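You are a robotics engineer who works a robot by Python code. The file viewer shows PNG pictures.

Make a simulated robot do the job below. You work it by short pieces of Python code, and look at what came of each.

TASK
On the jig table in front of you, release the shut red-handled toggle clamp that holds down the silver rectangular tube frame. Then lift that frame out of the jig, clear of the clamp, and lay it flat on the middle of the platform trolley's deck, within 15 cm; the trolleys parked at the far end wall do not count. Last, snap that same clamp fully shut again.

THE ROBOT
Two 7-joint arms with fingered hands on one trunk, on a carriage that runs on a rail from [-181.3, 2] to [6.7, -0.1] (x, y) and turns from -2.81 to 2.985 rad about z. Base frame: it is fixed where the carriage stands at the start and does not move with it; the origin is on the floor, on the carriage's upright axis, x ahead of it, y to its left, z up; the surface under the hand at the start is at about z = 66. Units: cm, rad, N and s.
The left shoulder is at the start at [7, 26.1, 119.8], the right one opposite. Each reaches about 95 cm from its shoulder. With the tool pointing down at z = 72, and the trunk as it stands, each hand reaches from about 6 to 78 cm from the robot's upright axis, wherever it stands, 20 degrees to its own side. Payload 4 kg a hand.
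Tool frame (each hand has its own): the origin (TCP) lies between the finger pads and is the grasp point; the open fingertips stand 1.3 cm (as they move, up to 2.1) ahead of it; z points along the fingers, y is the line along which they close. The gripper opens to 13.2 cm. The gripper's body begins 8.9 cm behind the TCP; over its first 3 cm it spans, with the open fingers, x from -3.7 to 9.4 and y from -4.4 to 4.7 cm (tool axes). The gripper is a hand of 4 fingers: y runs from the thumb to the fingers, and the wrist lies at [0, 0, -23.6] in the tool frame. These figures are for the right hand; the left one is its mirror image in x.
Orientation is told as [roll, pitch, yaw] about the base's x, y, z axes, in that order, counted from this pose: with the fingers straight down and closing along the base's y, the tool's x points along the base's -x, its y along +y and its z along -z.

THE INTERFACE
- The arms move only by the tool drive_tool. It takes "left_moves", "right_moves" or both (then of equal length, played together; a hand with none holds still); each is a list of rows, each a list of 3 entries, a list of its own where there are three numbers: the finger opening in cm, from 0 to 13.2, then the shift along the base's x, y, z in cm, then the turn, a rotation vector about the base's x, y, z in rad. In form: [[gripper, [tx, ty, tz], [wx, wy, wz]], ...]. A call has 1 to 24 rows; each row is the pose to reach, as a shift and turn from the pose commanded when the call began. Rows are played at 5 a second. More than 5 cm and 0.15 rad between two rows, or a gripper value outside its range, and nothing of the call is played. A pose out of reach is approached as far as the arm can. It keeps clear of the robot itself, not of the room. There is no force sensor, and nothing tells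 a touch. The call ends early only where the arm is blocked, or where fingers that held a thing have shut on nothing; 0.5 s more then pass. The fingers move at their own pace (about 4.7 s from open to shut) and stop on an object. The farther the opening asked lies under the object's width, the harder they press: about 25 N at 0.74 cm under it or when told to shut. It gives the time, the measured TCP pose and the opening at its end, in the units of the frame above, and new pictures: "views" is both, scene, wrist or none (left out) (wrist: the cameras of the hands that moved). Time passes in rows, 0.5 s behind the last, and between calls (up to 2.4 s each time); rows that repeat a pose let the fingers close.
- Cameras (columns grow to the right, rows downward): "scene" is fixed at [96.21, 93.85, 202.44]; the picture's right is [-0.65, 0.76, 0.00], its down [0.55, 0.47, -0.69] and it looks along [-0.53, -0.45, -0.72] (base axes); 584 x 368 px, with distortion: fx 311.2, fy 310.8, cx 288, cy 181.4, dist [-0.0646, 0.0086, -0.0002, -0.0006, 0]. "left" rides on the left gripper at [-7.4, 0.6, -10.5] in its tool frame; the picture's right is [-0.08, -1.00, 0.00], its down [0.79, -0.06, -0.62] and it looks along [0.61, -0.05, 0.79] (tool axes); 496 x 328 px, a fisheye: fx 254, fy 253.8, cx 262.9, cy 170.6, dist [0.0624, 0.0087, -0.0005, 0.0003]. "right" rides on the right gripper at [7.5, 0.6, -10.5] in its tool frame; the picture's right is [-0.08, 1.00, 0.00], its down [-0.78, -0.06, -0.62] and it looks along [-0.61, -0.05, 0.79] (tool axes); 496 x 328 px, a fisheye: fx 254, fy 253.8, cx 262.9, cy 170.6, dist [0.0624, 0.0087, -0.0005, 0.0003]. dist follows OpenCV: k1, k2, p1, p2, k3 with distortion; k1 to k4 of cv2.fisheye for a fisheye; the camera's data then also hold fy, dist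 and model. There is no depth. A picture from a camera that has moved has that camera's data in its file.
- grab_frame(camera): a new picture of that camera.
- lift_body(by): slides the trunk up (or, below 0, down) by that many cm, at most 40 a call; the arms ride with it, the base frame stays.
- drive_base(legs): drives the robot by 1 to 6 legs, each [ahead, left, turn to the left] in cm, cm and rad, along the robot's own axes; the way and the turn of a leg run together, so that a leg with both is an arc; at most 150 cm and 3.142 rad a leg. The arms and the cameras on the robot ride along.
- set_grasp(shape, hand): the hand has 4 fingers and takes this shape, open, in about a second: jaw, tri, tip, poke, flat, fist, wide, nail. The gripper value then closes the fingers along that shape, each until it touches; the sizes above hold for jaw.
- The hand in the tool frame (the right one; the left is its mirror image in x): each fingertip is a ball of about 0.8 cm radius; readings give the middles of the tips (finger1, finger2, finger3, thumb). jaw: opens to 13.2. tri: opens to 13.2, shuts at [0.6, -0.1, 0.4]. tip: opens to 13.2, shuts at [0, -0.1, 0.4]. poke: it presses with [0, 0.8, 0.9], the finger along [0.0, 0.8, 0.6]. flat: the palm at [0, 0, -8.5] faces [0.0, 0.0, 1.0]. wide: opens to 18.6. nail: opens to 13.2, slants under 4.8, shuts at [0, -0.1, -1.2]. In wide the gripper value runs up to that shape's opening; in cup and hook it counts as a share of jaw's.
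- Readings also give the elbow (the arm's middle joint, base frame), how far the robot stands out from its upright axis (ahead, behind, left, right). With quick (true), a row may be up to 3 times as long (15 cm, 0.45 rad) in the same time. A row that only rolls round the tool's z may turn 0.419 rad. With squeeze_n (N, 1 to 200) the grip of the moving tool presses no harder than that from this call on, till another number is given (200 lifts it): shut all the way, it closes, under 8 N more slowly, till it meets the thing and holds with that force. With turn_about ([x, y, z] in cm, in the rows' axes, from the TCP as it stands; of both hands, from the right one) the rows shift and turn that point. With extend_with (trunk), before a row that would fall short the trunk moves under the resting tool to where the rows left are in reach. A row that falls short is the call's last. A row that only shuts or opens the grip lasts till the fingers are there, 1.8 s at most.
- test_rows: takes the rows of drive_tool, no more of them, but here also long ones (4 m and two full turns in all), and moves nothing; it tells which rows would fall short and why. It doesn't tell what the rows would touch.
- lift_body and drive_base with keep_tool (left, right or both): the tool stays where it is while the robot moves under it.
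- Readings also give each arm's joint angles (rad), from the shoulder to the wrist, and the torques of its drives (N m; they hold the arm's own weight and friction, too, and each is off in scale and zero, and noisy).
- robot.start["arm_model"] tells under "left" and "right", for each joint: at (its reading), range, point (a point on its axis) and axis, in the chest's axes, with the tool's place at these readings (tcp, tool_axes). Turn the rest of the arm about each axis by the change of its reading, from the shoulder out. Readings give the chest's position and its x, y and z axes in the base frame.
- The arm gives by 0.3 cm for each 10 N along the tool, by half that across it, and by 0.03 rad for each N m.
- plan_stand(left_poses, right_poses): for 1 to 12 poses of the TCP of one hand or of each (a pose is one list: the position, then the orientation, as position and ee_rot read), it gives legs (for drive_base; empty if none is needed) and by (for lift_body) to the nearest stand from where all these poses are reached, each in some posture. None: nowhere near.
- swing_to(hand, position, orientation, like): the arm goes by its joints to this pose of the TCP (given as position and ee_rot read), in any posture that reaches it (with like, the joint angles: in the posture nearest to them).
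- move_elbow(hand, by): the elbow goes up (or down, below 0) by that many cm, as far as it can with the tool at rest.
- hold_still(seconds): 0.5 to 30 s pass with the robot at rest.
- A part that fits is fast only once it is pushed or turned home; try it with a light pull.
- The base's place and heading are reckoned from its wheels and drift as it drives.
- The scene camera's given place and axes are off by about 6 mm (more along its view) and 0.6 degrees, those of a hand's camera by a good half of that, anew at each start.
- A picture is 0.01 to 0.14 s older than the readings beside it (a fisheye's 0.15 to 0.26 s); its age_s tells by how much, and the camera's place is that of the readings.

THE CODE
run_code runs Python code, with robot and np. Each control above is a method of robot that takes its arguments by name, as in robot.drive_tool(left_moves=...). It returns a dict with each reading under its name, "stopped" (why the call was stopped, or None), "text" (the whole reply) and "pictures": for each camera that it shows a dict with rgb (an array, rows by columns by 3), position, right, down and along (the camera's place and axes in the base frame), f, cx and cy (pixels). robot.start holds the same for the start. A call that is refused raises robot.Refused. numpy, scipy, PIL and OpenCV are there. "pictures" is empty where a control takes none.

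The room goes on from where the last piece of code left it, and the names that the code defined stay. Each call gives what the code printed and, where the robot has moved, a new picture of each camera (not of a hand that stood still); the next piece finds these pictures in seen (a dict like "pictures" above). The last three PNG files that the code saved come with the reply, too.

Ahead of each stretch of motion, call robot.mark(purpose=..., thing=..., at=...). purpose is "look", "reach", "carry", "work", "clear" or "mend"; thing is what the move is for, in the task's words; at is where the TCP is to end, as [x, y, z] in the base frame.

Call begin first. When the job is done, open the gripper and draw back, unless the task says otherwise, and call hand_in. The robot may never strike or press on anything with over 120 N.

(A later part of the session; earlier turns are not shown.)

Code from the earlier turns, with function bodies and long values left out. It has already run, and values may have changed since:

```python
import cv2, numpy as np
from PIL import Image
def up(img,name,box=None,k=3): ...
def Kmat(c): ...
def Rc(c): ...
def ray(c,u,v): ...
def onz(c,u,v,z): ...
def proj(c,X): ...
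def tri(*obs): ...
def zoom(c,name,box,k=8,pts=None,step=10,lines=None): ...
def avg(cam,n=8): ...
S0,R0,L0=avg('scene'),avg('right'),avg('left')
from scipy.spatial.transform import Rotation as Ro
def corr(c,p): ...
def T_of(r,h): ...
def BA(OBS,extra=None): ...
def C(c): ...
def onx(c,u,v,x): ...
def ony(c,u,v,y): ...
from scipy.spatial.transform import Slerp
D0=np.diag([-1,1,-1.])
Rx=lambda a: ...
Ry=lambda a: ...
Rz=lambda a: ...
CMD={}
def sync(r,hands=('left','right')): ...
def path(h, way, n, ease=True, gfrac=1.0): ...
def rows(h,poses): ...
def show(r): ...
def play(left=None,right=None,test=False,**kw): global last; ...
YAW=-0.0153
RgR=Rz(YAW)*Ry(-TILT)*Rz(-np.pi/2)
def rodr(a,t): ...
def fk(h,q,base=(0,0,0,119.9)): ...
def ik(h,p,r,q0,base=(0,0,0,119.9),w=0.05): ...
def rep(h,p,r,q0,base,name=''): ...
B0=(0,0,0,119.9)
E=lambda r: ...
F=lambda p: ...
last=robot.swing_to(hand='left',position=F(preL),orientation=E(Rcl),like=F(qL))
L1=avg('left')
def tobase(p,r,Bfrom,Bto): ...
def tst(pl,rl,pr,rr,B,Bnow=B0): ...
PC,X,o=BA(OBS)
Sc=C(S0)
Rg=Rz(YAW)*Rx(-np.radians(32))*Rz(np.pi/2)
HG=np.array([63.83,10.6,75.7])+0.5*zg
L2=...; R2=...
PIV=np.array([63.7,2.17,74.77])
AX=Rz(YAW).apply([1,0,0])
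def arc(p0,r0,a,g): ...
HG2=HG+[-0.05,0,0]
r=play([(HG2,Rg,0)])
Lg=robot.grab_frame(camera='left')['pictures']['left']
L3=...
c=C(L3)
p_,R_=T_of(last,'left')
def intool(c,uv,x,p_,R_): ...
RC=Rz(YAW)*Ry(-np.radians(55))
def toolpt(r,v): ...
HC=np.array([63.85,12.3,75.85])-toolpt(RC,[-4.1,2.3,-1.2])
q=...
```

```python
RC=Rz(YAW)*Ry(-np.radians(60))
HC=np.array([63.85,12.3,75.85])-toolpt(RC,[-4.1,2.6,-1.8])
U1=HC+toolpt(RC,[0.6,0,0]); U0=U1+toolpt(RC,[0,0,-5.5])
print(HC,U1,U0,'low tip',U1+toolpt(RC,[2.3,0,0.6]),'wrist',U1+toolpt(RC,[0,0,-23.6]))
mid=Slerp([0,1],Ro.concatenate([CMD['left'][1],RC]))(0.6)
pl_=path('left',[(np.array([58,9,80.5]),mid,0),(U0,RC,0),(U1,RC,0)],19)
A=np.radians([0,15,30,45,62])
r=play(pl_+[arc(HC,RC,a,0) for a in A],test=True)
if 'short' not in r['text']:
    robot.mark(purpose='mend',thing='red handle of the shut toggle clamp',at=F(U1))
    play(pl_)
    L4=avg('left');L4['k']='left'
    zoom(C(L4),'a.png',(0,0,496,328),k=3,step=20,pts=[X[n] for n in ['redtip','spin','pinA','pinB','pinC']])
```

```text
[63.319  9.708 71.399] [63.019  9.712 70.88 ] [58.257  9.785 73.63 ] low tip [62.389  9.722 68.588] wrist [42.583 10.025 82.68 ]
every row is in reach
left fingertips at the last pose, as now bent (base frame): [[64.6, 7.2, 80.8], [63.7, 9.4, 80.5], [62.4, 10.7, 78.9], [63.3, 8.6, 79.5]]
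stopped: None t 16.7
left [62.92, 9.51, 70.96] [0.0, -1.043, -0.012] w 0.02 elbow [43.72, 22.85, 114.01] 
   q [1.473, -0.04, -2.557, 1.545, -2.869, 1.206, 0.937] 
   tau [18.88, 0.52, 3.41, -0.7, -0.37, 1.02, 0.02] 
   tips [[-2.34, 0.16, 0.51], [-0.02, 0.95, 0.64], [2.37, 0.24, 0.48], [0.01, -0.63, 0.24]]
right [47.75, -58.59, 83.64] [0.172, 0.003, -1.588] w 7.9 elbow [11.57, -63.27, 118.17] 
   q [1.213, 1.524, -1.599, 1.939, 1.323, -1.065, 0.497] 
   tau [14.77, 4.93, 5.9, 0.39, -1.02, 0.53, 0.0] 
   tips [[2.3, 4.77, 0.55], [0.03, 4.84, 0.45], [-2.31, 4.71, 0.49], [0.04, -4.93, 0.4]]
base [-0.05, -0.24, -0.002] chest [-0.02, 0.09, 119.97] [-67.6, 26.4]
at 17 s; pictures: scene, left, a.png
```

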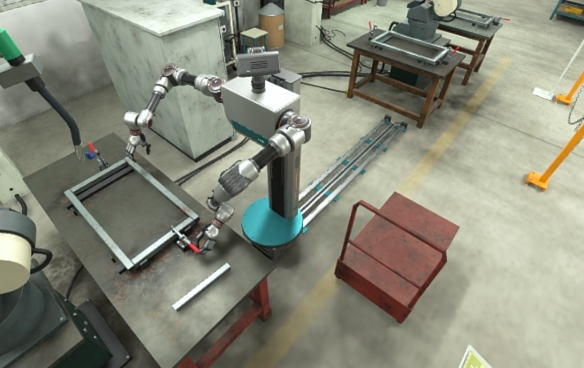

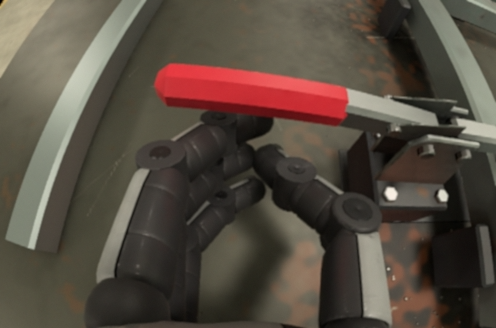

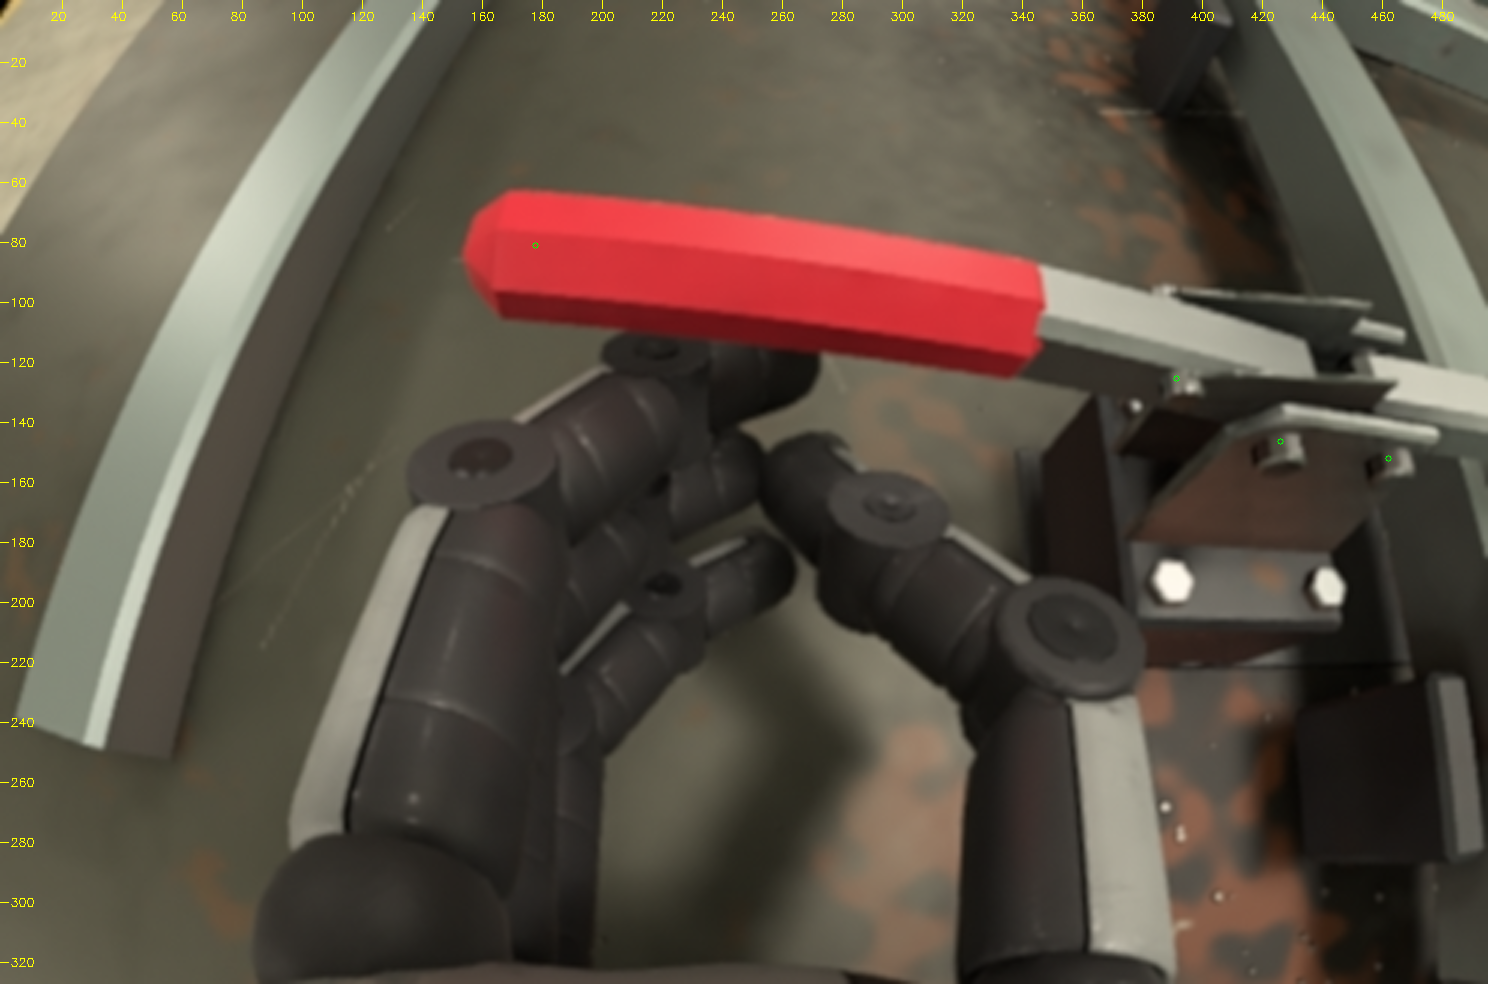

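```python
def hangle(c):
    im=c['rgb'].astype(int); m=(im[...,0]>90)&(im[...,0]>2.2*im[...,1])&(im[...,0]>1.9*im[...,2])
    n,lab,st,_=cv2.connectedComponentsWithStats(m.astype(np.uint8)); i=1+np.argmax(st[1:,4])
    vs,us=np.nonzero(lab==i); P=np.array([onx(c,u,v,63.8) for u,v in zip(us[::7],vs[::7])])
    m=P.mean(0)-PIV; return round(float(np.degrees(np.arctan2(m[2],m[1]))),1),round(float(np.hypot(m[1],m[2])),2)
print('shut',hangle(C(L4)))
ps=[arc(HC,RC,np.radians(a),0) for a in (0,2.5,5,7)]
robot.mark(purpose='work',thing='red-handled toggle clamp',at=F(arc(HC,RC,np.radians(60),0)[0]))
print(ps[-1][0],E(ps[-1][1]))
play(ps)
L5=avg('left',3);L5['k']='left'; print(hangle(C(L5)))
```

```text
shut (4.7, 7.95)
[63.325 10.062 72.342] [0.24080409681731907, -1.0344279740928533, -0.22333008142592742]
stopped: None t 17.9
left [62.98, 10.14, 71.29] [0.205, -1.027, -0.192] w 0.02 elbow [43.86, 21.65, 114.44] 
   q [1.496, -0.068, -2.573, 1.541, -2.791, 1.222, 0.84] 
   tau [32.33, 1.14, 5.08, -6.4, -4.48, 7.8, -0.3] 
   tips [[-2.28, 0.12, 0.37], [-0.02, 0.95, 0.64], [2.37, 0.24, 0.48], [0.01, -0.63, 0.24]]
right [47.9, -58.54, 83.56] [0.17, 0.001, -1.588] w 7.9 elbow [11.57, -63.27, 118.17] 
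   q [1.213, 1.525, -1.597, 1.939, 1.325, -1.066, 0.497] 
   tau [14.93, 5.35, 5.84, 0.29, -1.04, 0.6, -0.01] 
   tips [[2.3, 4.77, 0.55], [0.03, 4.84, 0.45], [-2.31, 4.71, 0.49], [0.04, -4.93, 0.4]]
base [-0.05, -0.24, -0.002] chest [0.18, -0.01, 119.99] [-67.6, 26.4]
(3.9, 7.9)
at 18 s; pictures: scene, left
```

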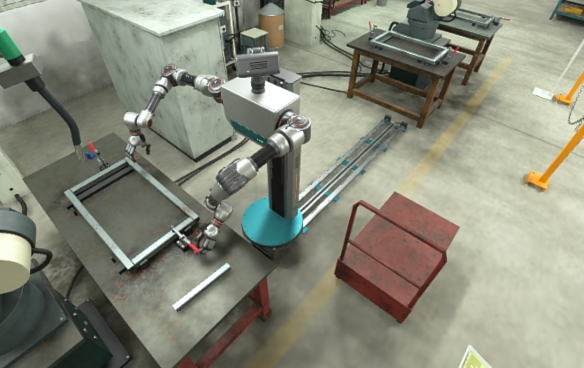

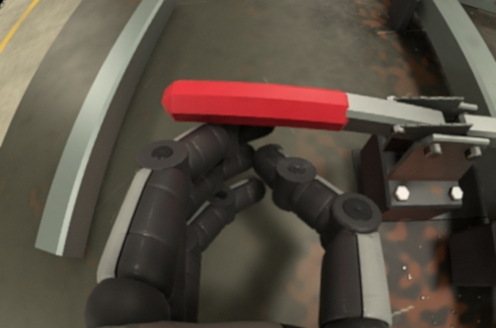

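```python
def force(h,r,tau0,pt,base):
    q=r[h+'_joint angles']; _,_,pts,axs=fk(h,q,base)
    J=np.cross(axs,(np.array(pt)-pts)/100); d=np.array(r[h+'_joint torques'])-tau0
    w=1/np.array([1,1,.6,.6,.3,.3,.2])
    Fv=np.linalg.lstsq(J*w[:,None],d*w,rcond=None)[0]; return Fv.round(1),(d-J@Fv).round(1)
tau0=np.array([18.88,0.52,3.41,-0.7,-0.37,1.02,0.02])
f=force('left',last,tau0,[63.4,12,75],B0); print(f)
if np.linalg.norm(f[0])<55:
    play([arc(HC,RC,np.radians(a),0) for a in (9,11)])
    L5=avg('left',3);L5['k']='left'; print(hangle(C(L5)),force('left',last,tau0,[63.4,12,75],B0))
```

```text
(array([ 1.1,  1.6, 31.5]), array([-4.8, -0.2, -0.9,  0.1, -1.2,  0.9,  0.1]))
stopped: None t 18.8
left [62.78, 10.45, 71.35] [0.316, -1.004, -0.291] w 0.02 elbow [43.76, 22.45, 114.16] 
   q [1.484, -0.049, -2.538, 1.539, -2.779, 1.248, 0.742] 
   tau [40.49, -0.73, 7.19, -8.42, -7.63, 11.04, -0.5] 
   tips [[-2.36, -0.04, 0.36], [-0.02, 0.95, 0.64], [2.37, 0.24, 0.48], [0.01, -0.63, 0.24]]
right [47.92, -58.38, 83.58] [0.169, -0.001, -1.589] w 7.9 elbow [11.57, -63.27, 118.17] 
   q [1.213, 1.524, -1.597, 1.939, 1.325, -1.066, 0.497] 
   tau [14.4, 4.79, 5.85, 0.1, -1.1, 0.62, 0.05] 
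   tips [[2.3, 4.77, 0.55], [0.03, 4.84, 0.45], [-2.31, 4.71, 0.49], [0.04, -4.93, 0.4]]
base [-0.05, -0.24, -0.002] chest [0.35, 0.11, 119.94] [-67.6, 26.4]
(4.5, 7.93) (array([ 1.1, -0.3, 49.5]), array([-6.8, -0.6, -1.9,  0.6, -2.1,  1.3,  0.2]))
at 19 s; pictures: scene, left
```

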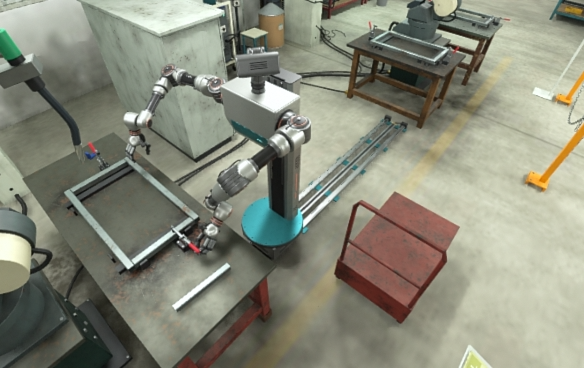

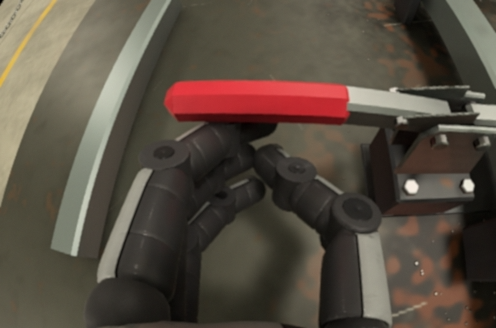

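```python
L5=avg('left',8);L5['k']='left'
def rect(c,x,yr=(-10,16),zr=(66,90),k=50):
    ys=np.arange(yr[1],yr[0],-1/k); zs=np.arange(zr[1],zr[0],-1/k)
    Y,Z=np.meshgrid(ys,zs); uv=proj(c,np.c_[np.full(Y.size,x),Y.ravel(),Z.ravel()]).astype(np.float32)
    im=cv2.remap(c['rgb'],uv[:,0].reshape(Y.shape),uv[:,1].reshape(Y.shape),cv2.INTER_CUBIC)
    for y in range(yr[0],yr[1]): 
        for z in range(zr[0],zr[1]): cv2.circle(im,(int((yr[1]-y)*k),int((zr[1]-z)*k)),1 if (y%5 or z%5) else 3,(255,255,0),-1)
    return im
Image.fromarray(np.vstack([rect(C(L4),63.3,(-4,16),(68,79),60),rect(C(L5),63.3,(-4,16),(68,79),60)])).save('a.png')
zoom(L5,'b.png',(330,60,496,240),k=7)
```

```text
at 21 s; pictures: a.png, b.png
```

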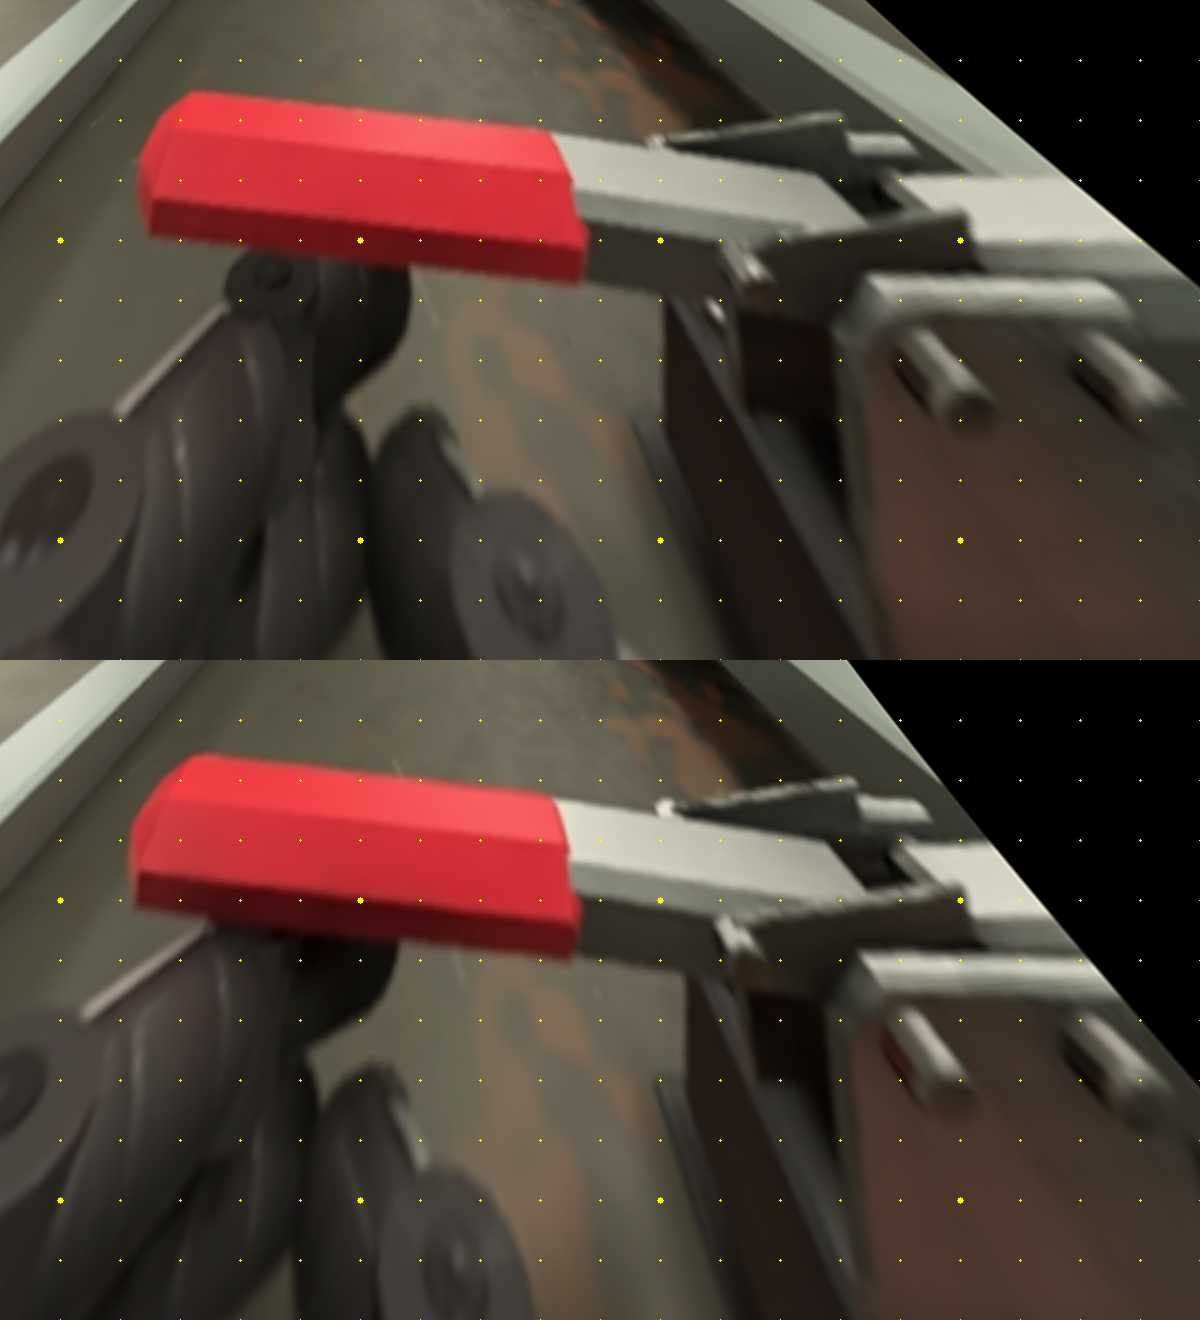

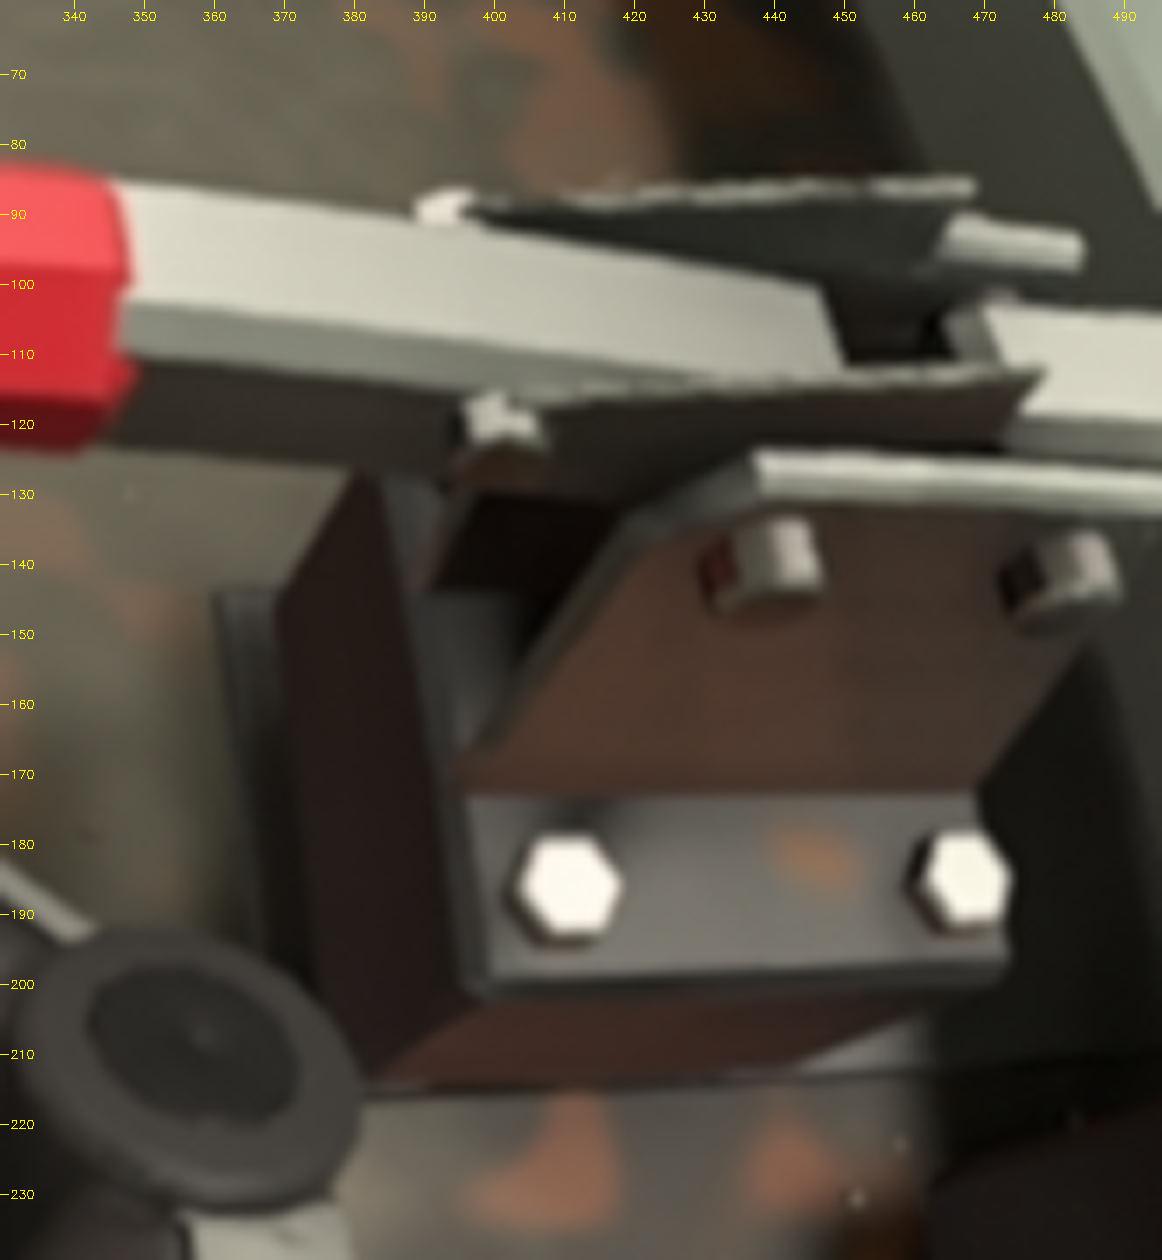

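```python
p,r_,_=CMD['left']
play([(p+[0,-0.05,0.35],r_,0),(p+[0,-0.1,0.7],r_,0)])
L5=avg('left',3);L5['k']='left'; print(hangle(C(L5)),force('left',last,tau0,[63.4,12,75],B0))
```

```text
stopped: None t 23.8
left [62.57, 10.37, 71.68] [0.31, -1.003, -0.281] w 0.02 elbow [43.55, 24.21, 113.85] 
   q [1.475, -0.005, -2.484, 1.562, -2.801, 1.271, 0.695] 
   tau [47.31, -0.8, 9.86, -10.02, -10.71, 13.1, -0.65] 
   tips [[-2.36, -0.04, 0.36], [-0.02, 0.95, 0.64], [2.37, 0.24, 0.48], [0.01, -0.63, 0.24]]
right [47.99, -58.41, 83.44] [0.169, -0.001, -1.589] w 7.9 elbow [11.52, -63.17, 118.14] 
   q [1.216, 1.525, -1.595, 1.941, 1.326, -1.07, 0.497] 
   tau [15.68, 5.61, 6.17, 0.8, -0.96, 0.4, -0.03] 
   tips [[2.3, 4.77, 0.55], [0.03, 4.84, 0.45], [-2.31, 4.71, 0.49], [0.04, -4.93, 0.4]]
base [-0.06, -0.24, -0.002] chest [0.38, 0.09, 119.78] [-67.6, 26.4]
(4.9, 7.86) (array([ 4.3, -1.3, 61.7]), array([-8.3, -0.3, -2.6,  1.3, -2.8,  1.5,  0.2]))
at 24 s; pictures: scene
```

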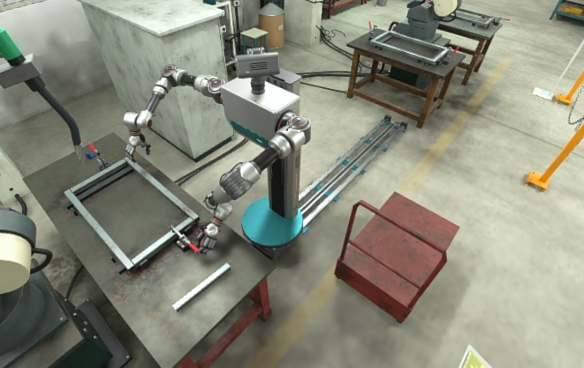

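```python
L6=avg('left',4);L6['k']='left'
Image.fromarray(np.vstack([rect(C(L4),63.3,(-4,16),(68,79),60),rect(C(L6),63.3,(-4,16),(68,79),60)])).save('a.png')
def slope(c):
    im=rect(c,63.3,(-4,16),(68,82),60).astype(int); m=(im[...,0]>70)&(im[...,0]>1.9*im[...,1])
    xs=np.arange(260,520); top=[np.argmax(m[:,x]) for x in xs]
    return np.degrees(np.arctan(np.polyfit(xs,top,1)[0]))
print(slope(C(L4)),slope(C(L6)))
zoom(L6,'b.png',(0,0,496,328),k=3,step=20)
```

```text
6.818442205798786 17.02044641218408
at 25 s; pictures: a.png, b.png
```

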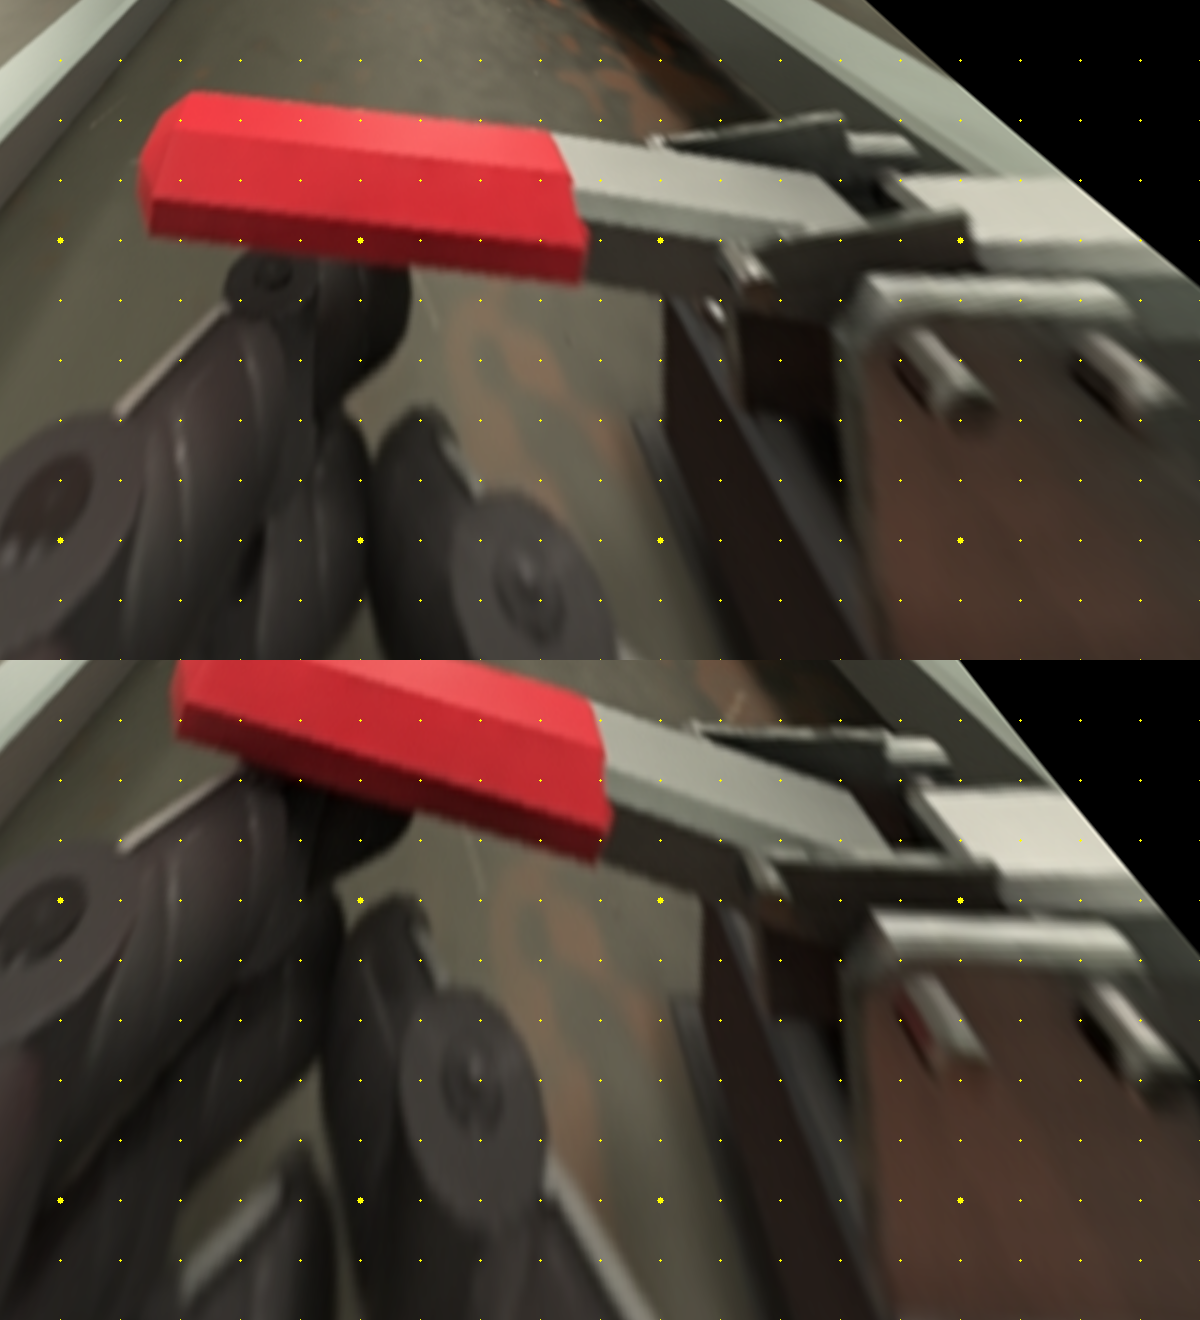

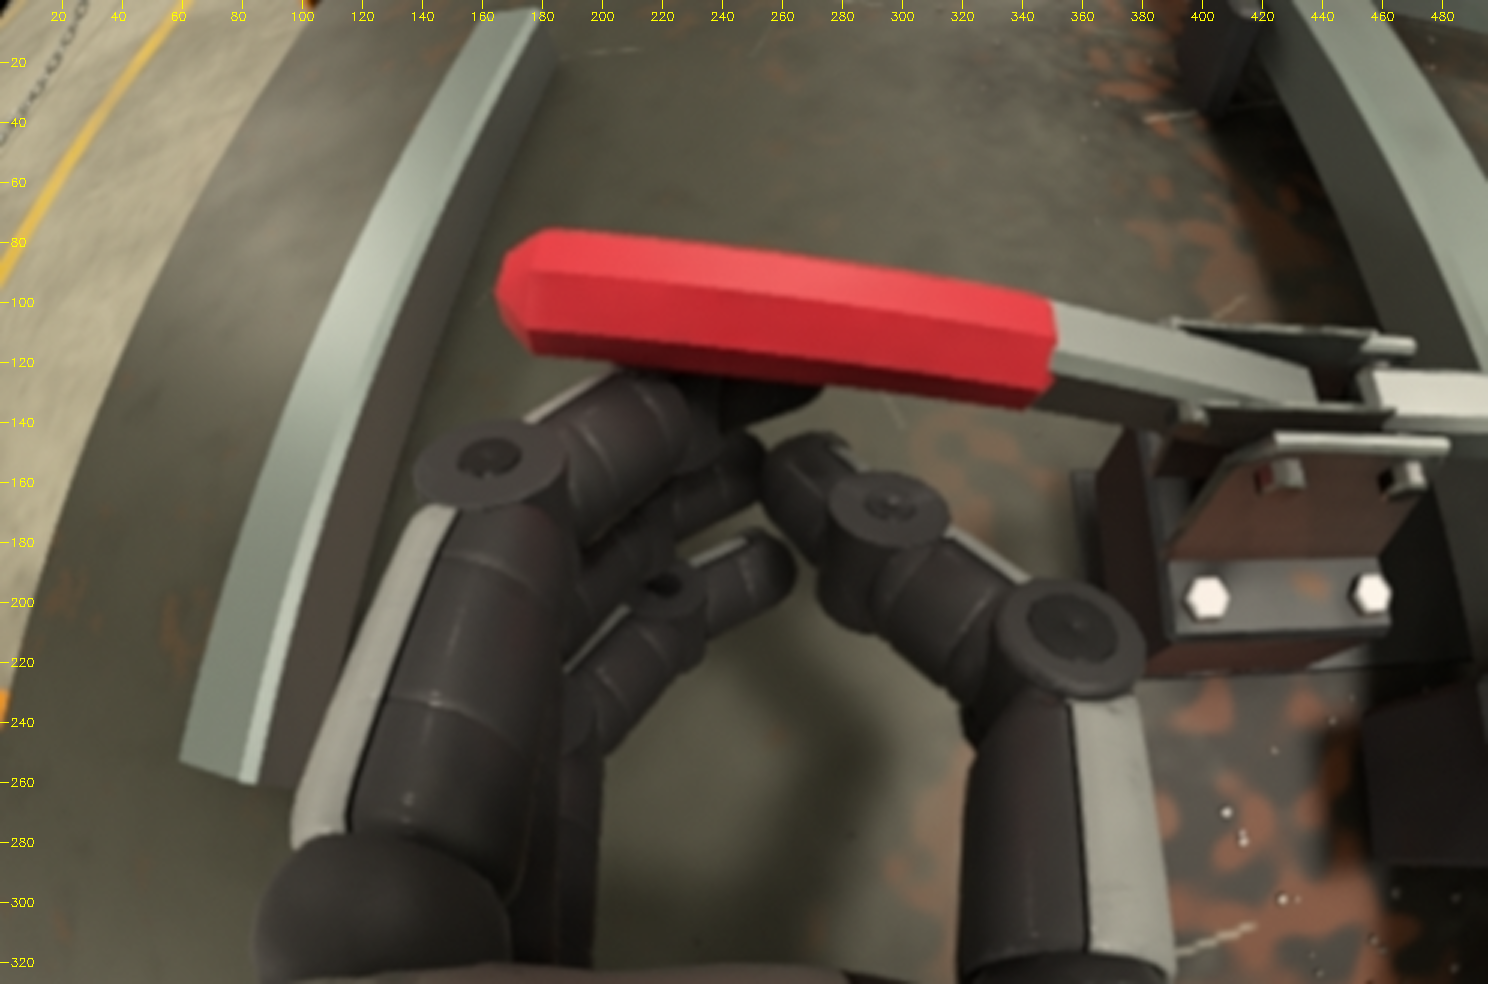

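```python
play([arc(HC,RC,np.radians(a),0) for a in (18,23,29,36,43,49,54,57)])
L7=avg('left',3);L7['k']='left'; print(hangle(C(L7)))
S7=avg('scene');S7['k']='scene'
Image.fromarray(rect(C(L7),63.5,(-10,14),(68,90),45)).save('a.png')
zoom(C(S7),'b.png',(150,195,230,265),k=12,step=5)
print(CMD['left'][0])
```

```text
stopped: None t 26.7
left [63.21, 9.16, 79.2] [1.26, -0.495, -0.99] w 0.02 elbow [42.82, 17.01, 113.79] 
   q [1.478, -0.185, -2.44, 1.391, -2.559, 1.642, -0.12] 
   tau [19.23, -1.71, 4.3, -1.86, -1.38, 1.39, -0.02] 
   tips [[-2.26, 0.17, 0.53], [-0.02, 0.95, 0.64], [2.37, 0.24, 0.48], [0.01, -0.63, 0.24]]
right [47.9, -58.51, 83.63] [0.173, 0.001, -1.588] w 7.9 elbow [11.28, -63.09, 118.18] 
   q [1.215, 1.525, -1.595, 1.941, 1.325, -1.068, 0.497] 
   tau [14.33, 4.59, 6.0, 0.2, -1.1, 0.62, 0.03] 
   tips [[2.3, 4.77, 0.55], [0.03, 4.84, 0.45], [-2.31, 4.71, 0.49], [0.04, -4.93, 0.4]]
base [-0.05, -0.24, -0.002] chest [0.08, 0.04, 119.72] [-67.6, 26.4]
(63.4, 7.65)
[63.31   9.105 79.25 ]
at 27 s; pictures: scene, left, a.png, b.png
```

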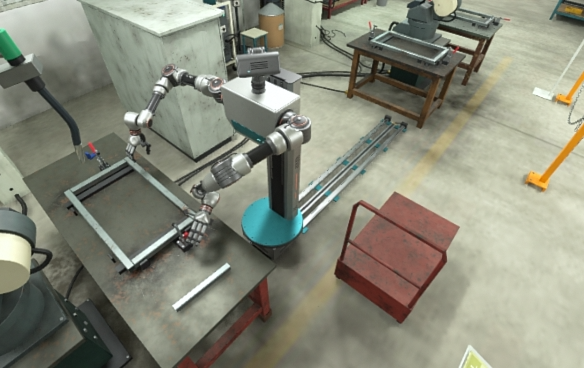

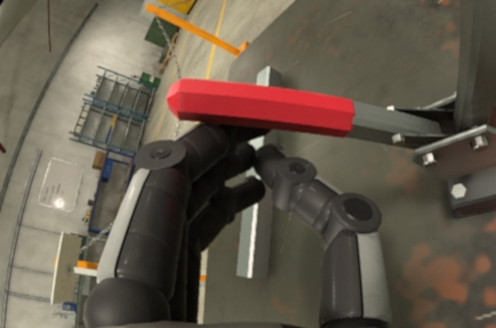

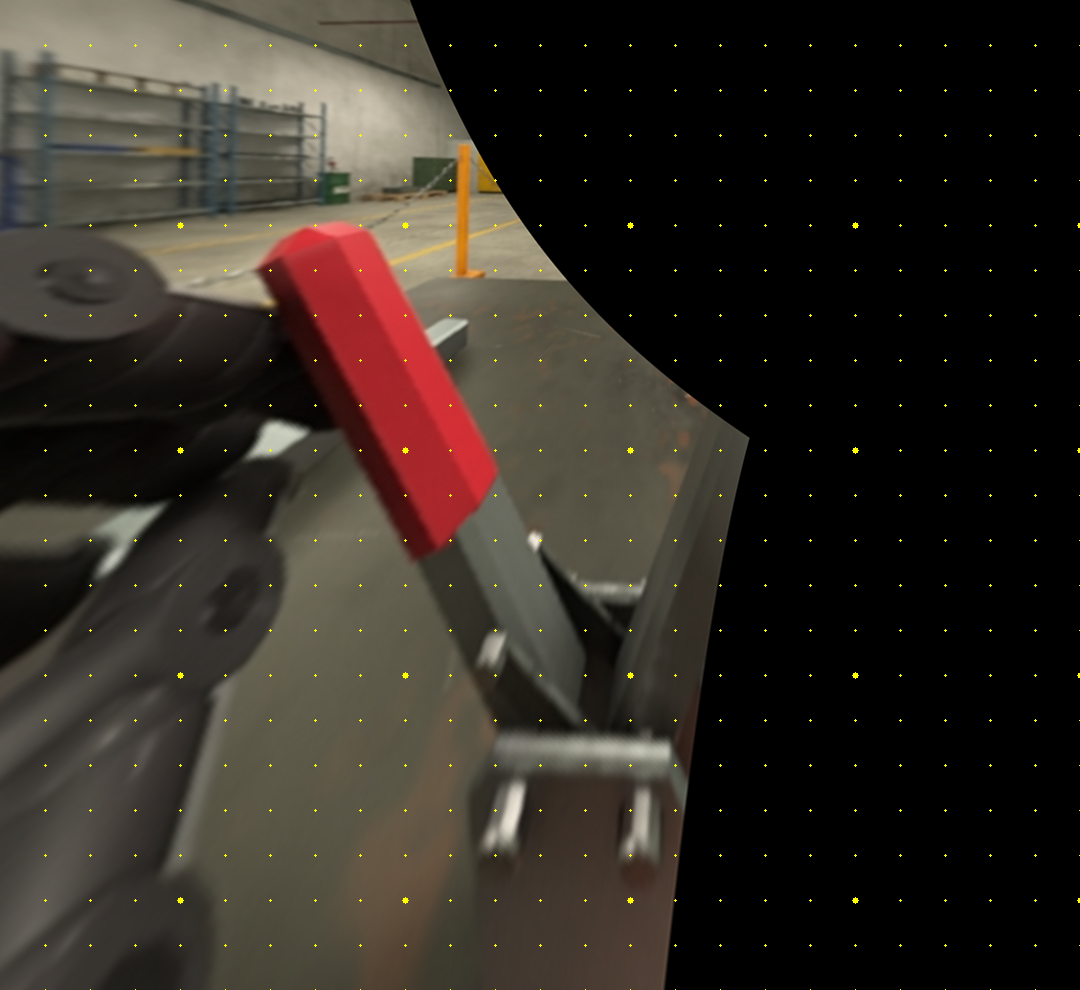

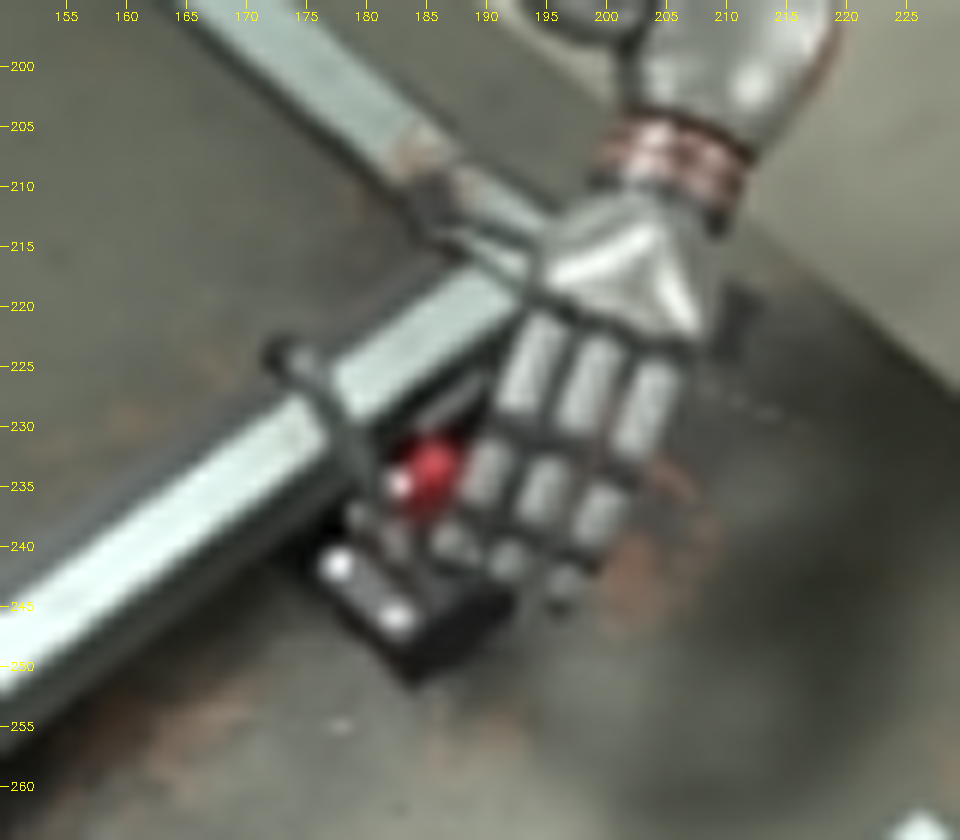

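```python
print('pad',onx(C(S7),172.5,224.3,63.6))
tau1=np.array(last['left_joint torques'])
play([arc(HC,RC,np.radians(a),0) for a in (60,63)])
print(force('left',last,tau1,[63.4,7,83],B0))
L8=avg('left',3);L8['k']='left'; print(hangle(C(L8)))
S8=avg('scene');S8['k']='scene'
Image.fromarray(rect(C(L8),63.5,(-10,14),(68,90),45)).save('a.png')
zoom(C(S8),'b.png',(150,195,230,265),k=12,step=5)
print(CMD['left'][0])
```

```text
pad [63.6   -5.092 79.994]
stopped: None t 27.5
left [63.23, 8.88, 79.84] [1.316, -0.409, -1.011] w 0.02 elbow [42.72, 17.17, 113.32] 
   q [1.454, -0.188, -2.41, 1.367, -2.587, 1.7, -0.239] 
   tau [21.13, -3.75, 5.37, -1.64, -2.99, 1.21, -0.08] 
   tips [[-2.26, 0.17, 0.53], [-0.02, 0.95, 0.64], [2.37, 0.24, 0.48], [0.01, -0.63, 0.24]]
right [47.72, -58.44, 83.56] [0.173, 0.001, -1.588] w 7.9 elbow [11.28, -63.09, 118.18] 
   q [1.213, 1.524, -1.597, 1.939, 1.325, -1.066, 0.497] 
   tau [15.47, 5.65, 6.11, 0.47, -1.0, 0.46, -0.01] 
   tips [[2.3, 4.77, 0.55], [0.03, 4.84, 0.45], [-2.31, 4.71, 0.49], [0.04, -4.93, 0.4]]
base [-0.05, -0.24, -0.002] chest [0.05, 0.08, 119.89] [-67.6, 26.4]
(array([ 2.1, -4.7,  2.7]), array([-0.4,  0.5, -0.5,  0.7, -0.4,  0.1,  0. ]))
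(66.0, 7.54)
[63.302  8.599 79.95 ]
at 28 s; pictures: scene, left, a.png, b.png
```

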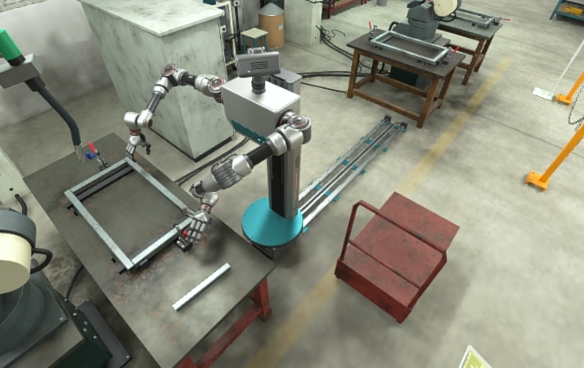

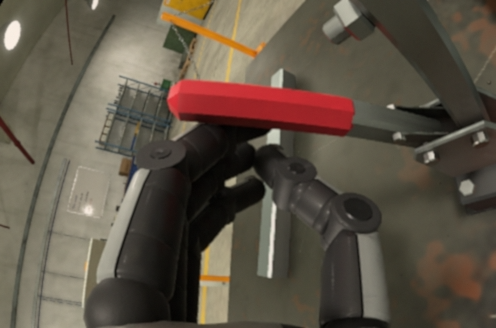

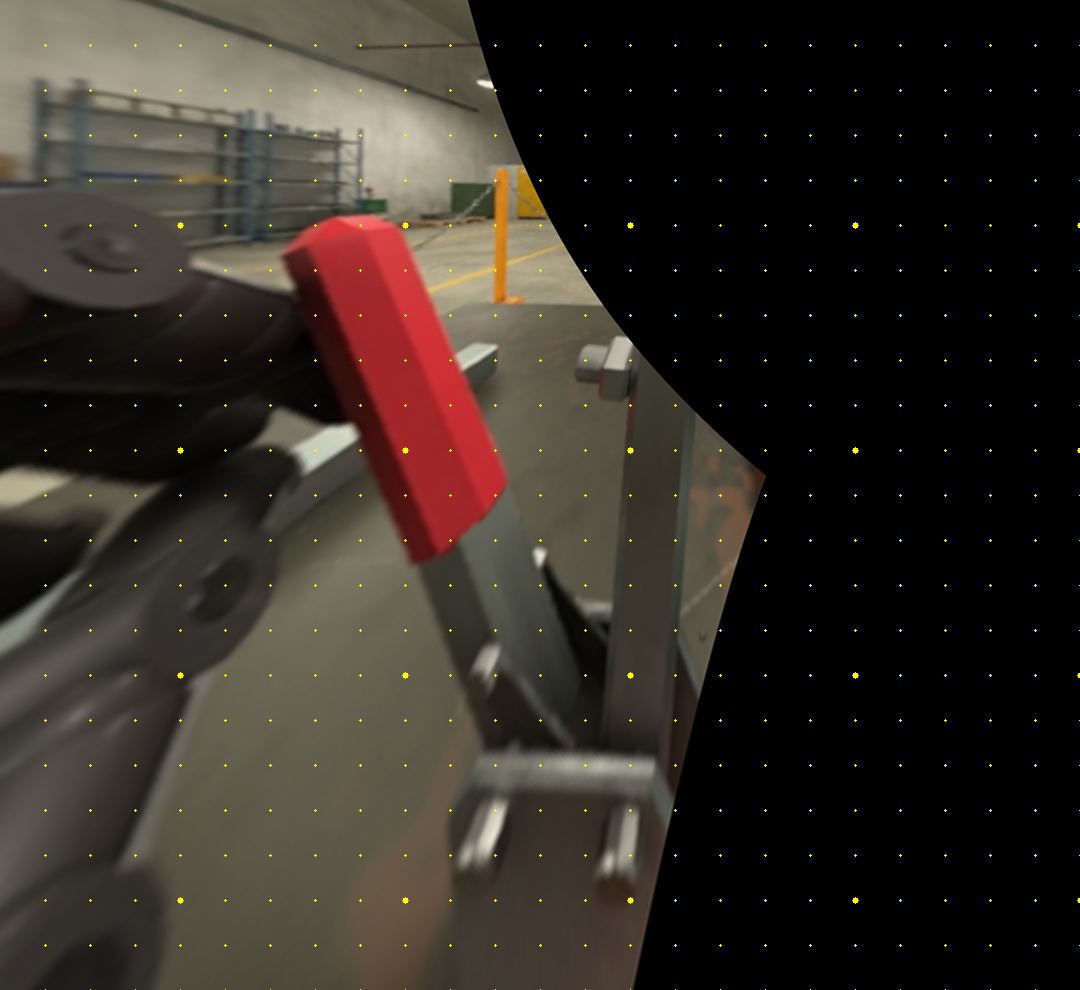

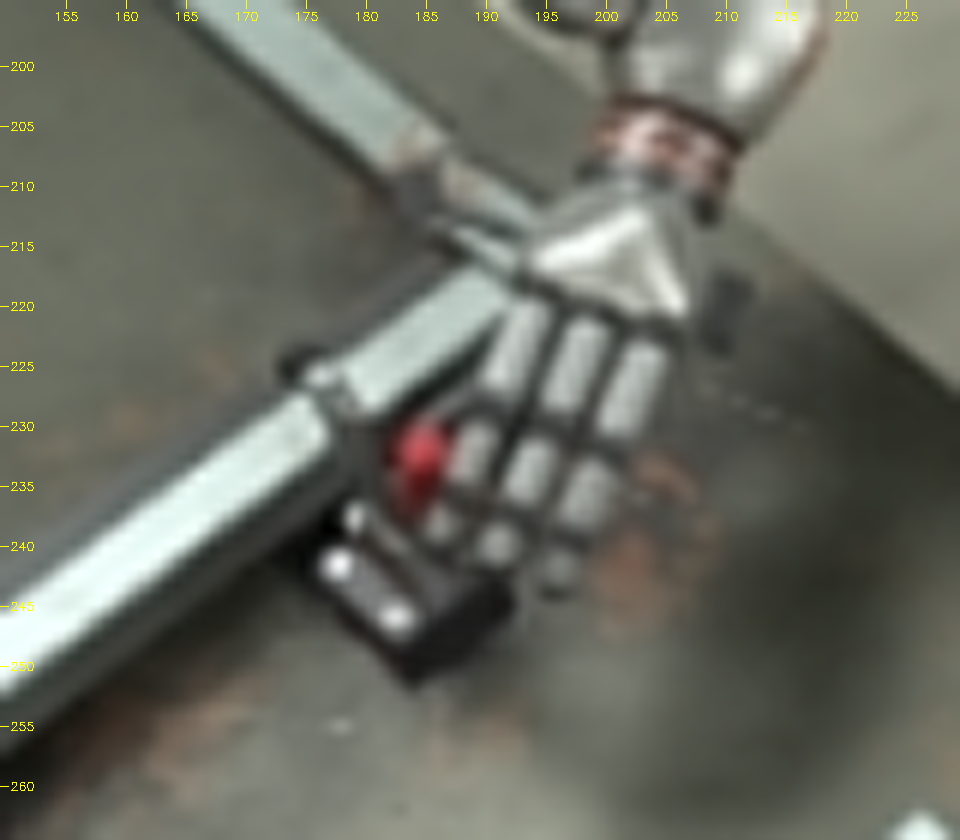

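```python
RgL=RgR
p,r_,_=CMD['left']
sl=Slerp([0,1],Ro.concatenate([r_,RgL]))
W1=np.array([70,-3,91.])
pl_=path('left',[(p+[-0.5,2.5,2],sl(0.05),0),(np.array([63.5,11,89]),sl(0.4),1.5),(W1,RgL,8)],14)
play(pl_,test=True)
clamp_pts=np.vstack([np.linspace(PIV,[63.8,6.5,84.8],12),np.linspace([63.6,-.2,75],[63.6,-.7,82],8),np.linspace([63.6,1,82],[63.6,-3.5,82],5)])
def handpts(p,r,g):
    h=g/2+0.8; P=[]
    for x in(-2.3,0,2.3): P+=list(np.linspace([x,h-.5,.5],[x,3.7+h*.4,-4],4))+[[x,3.5,-8]]
    P+=list(np.linspace([0,-h,.4],[0,-4-h*.4,-4],4))+[[-7.4,.6,-10.5]]
    return np.array([p+toolpt(r,v) for v in P])
print([round(float(np.min(np.linalg.norm(handpts(*a)[:,None]-clamp_pts,axis=2))),1) for a in [CMD['left']]+pl_])
q=np.array(last['left_joint angles'])
q=rep('left',W1,RgL,q,B0,'W1')
B1=(6,-0.1,np.radians(-50.5),119.9)
q=rep('left',W1,RgL,q,B1,'W1 turned')
q=rep('left',[88.2,-27.8,80],RgL,q,B1,'pre')
q=rep('left',[88.6,-27.8,70.3],RgL,q,B1[:3]+(111,),'pick')
qr=rep('right',[50.1,-57.5,70.3],RgR,last['right_joint angles'],B1[:3]+(111,),'pick')
for th in (42,46):
  for xr in (-50,-56):
    B2=(xr,0.5,np.radians(th),62)
    rep('left',[-40.5-14.9,77.5+19.1,31],Rz(np.pi/2)*RgL,q,B2,'place %d %d'%(th,xr))
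    rep('right',[-40.5+14.9,77.5-19.1,31],Rz(np.pi/2)*RgR,qr,B2,'place')
print('chest',[onz(Sc,*uv,129).round(0) for uv in [(221,86),(277,112),(300,97)]],ony(Sc,271,150,12))
```

```text
every row is in reach
left fingertips at the last pose, as now bent (base frame): [[70.1, -5.3, 90.6], [70.9, -3.0, 90.6], [70.2, -0.7, 90.5], [69.3, -3.0, 90.6]]
[1.5, 2.4, 3.1, 3.2, 4.1, 4.6, 5.0, 4.7, 4.1, 3.7, 4.1, 5.7, 7.4, 7.8, 8.0]
W1 left q [ 1.49 -0.03 -1.56  0.72 -1.75  1.39 -2.39] err 0.00 sh [  7.  26. 120.] elb [ 44.  22. 117.] wr [ 66.  -3. 114.] d 65.9
W1 turned left q [ 1.46  1.49 -1.59  1.99 -1.8   1.43 -1.75] err 0.00 sh [ 31.  11. 120.] elb [ 63.  30. 119.] wr [ 66.  -3. 114.] d 38.4
pre left q [ 1.31  0.58 -1.5   0.51 -1.75  1.23 -2.3 ] err 0.00 sh [ 31.  11. 120.] elb [ 65.  -2. 112.] wr [ 84. -28. 103.] d 68.2
pick left q [ 1.3   0.55 -1.5   0.45 -1.74  1.21 -2.34] err 0.00 sh [ 31.  11. 111.] elb [ 64.  -3. 102.] wr [ 84. -28.  94.] d 68.7
pick right q [ 1.31  0.08 -1.64  1.    1.39 -1.18  0.08] err 0.00 sh [-10. -22. 111.] elb [ 13. -50. 101.] wr [ 46. -57.  94.] d 68.2
place 42 -50 left q [ 1.36  1.03 -1.41  0.45 -1.64  1.3  -2.9 ] err 0.00 sh [-62.  25.  62.] elb [-67.  61.  58.] wr [-55.  92.  54.] d 68.7
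place right q [ 1.41 -0.39 -1.64  1.04  1.34 -1.33  0.63] err 1.08 sh [-27. -14.  62.] elb [-14.  20.  57.] wr [-25.  53.  54.] d 67.7
place 42 -56 left q [ 1.4   0.89 -1.42  0.33 -1.66  1.3  -2.88] err 0.00 sh [-68.  25.  62.] elb [-67.  62.  58.] wr [-55.  92.  54.] d 69.5
place right q [ 1.42 -0.39 -1.62  0.88  1.38 -1.33  0.47] err 0.00 sh [-33. -14.  62.] elb [-20.  20.  57.] wr [-26.  54.  54.] d 69.4
place 46 -50 left q [ 1.4   0.87 -1.42  0.29 -1.66  1.3  -2.97] err 0.00 sh [-64.  24.  62.] elb [-65.  61.  58.] wr [-55.  92.  54.] d 69.8
place right q [ 1.42 -0.33 -1.63  1.07  1.34 -1.36  0.67] err 0.00 sh [-26. -13.  62.] elb [-14.  22.  57.] wr [-26.  54.  54.] d 67.3
place 46 -56 left q [ 1.34  0.68 -0.41  0.17 -2.63  1.36 -2.99] err 0.13 sh [-70.  24.  62.] elb [-66.  61.  58.] wr [-55.  92.  54.] d 70.6
place right q [ 1.43 -0.25 -1.62  1.04  1.36 -1.34  0.57] err 0.00 sh [-32. -13.  62.] elb [-17.  21.  57.] wr [-26.  54.  54.] d 67.7
chest [array([ 14., -15., 129.]), array([ 14.,  19., 129.]), array([ -2.,  19., 129.])] [ 10.337  12.    101.888]
at 28 s; pictures: scene
```

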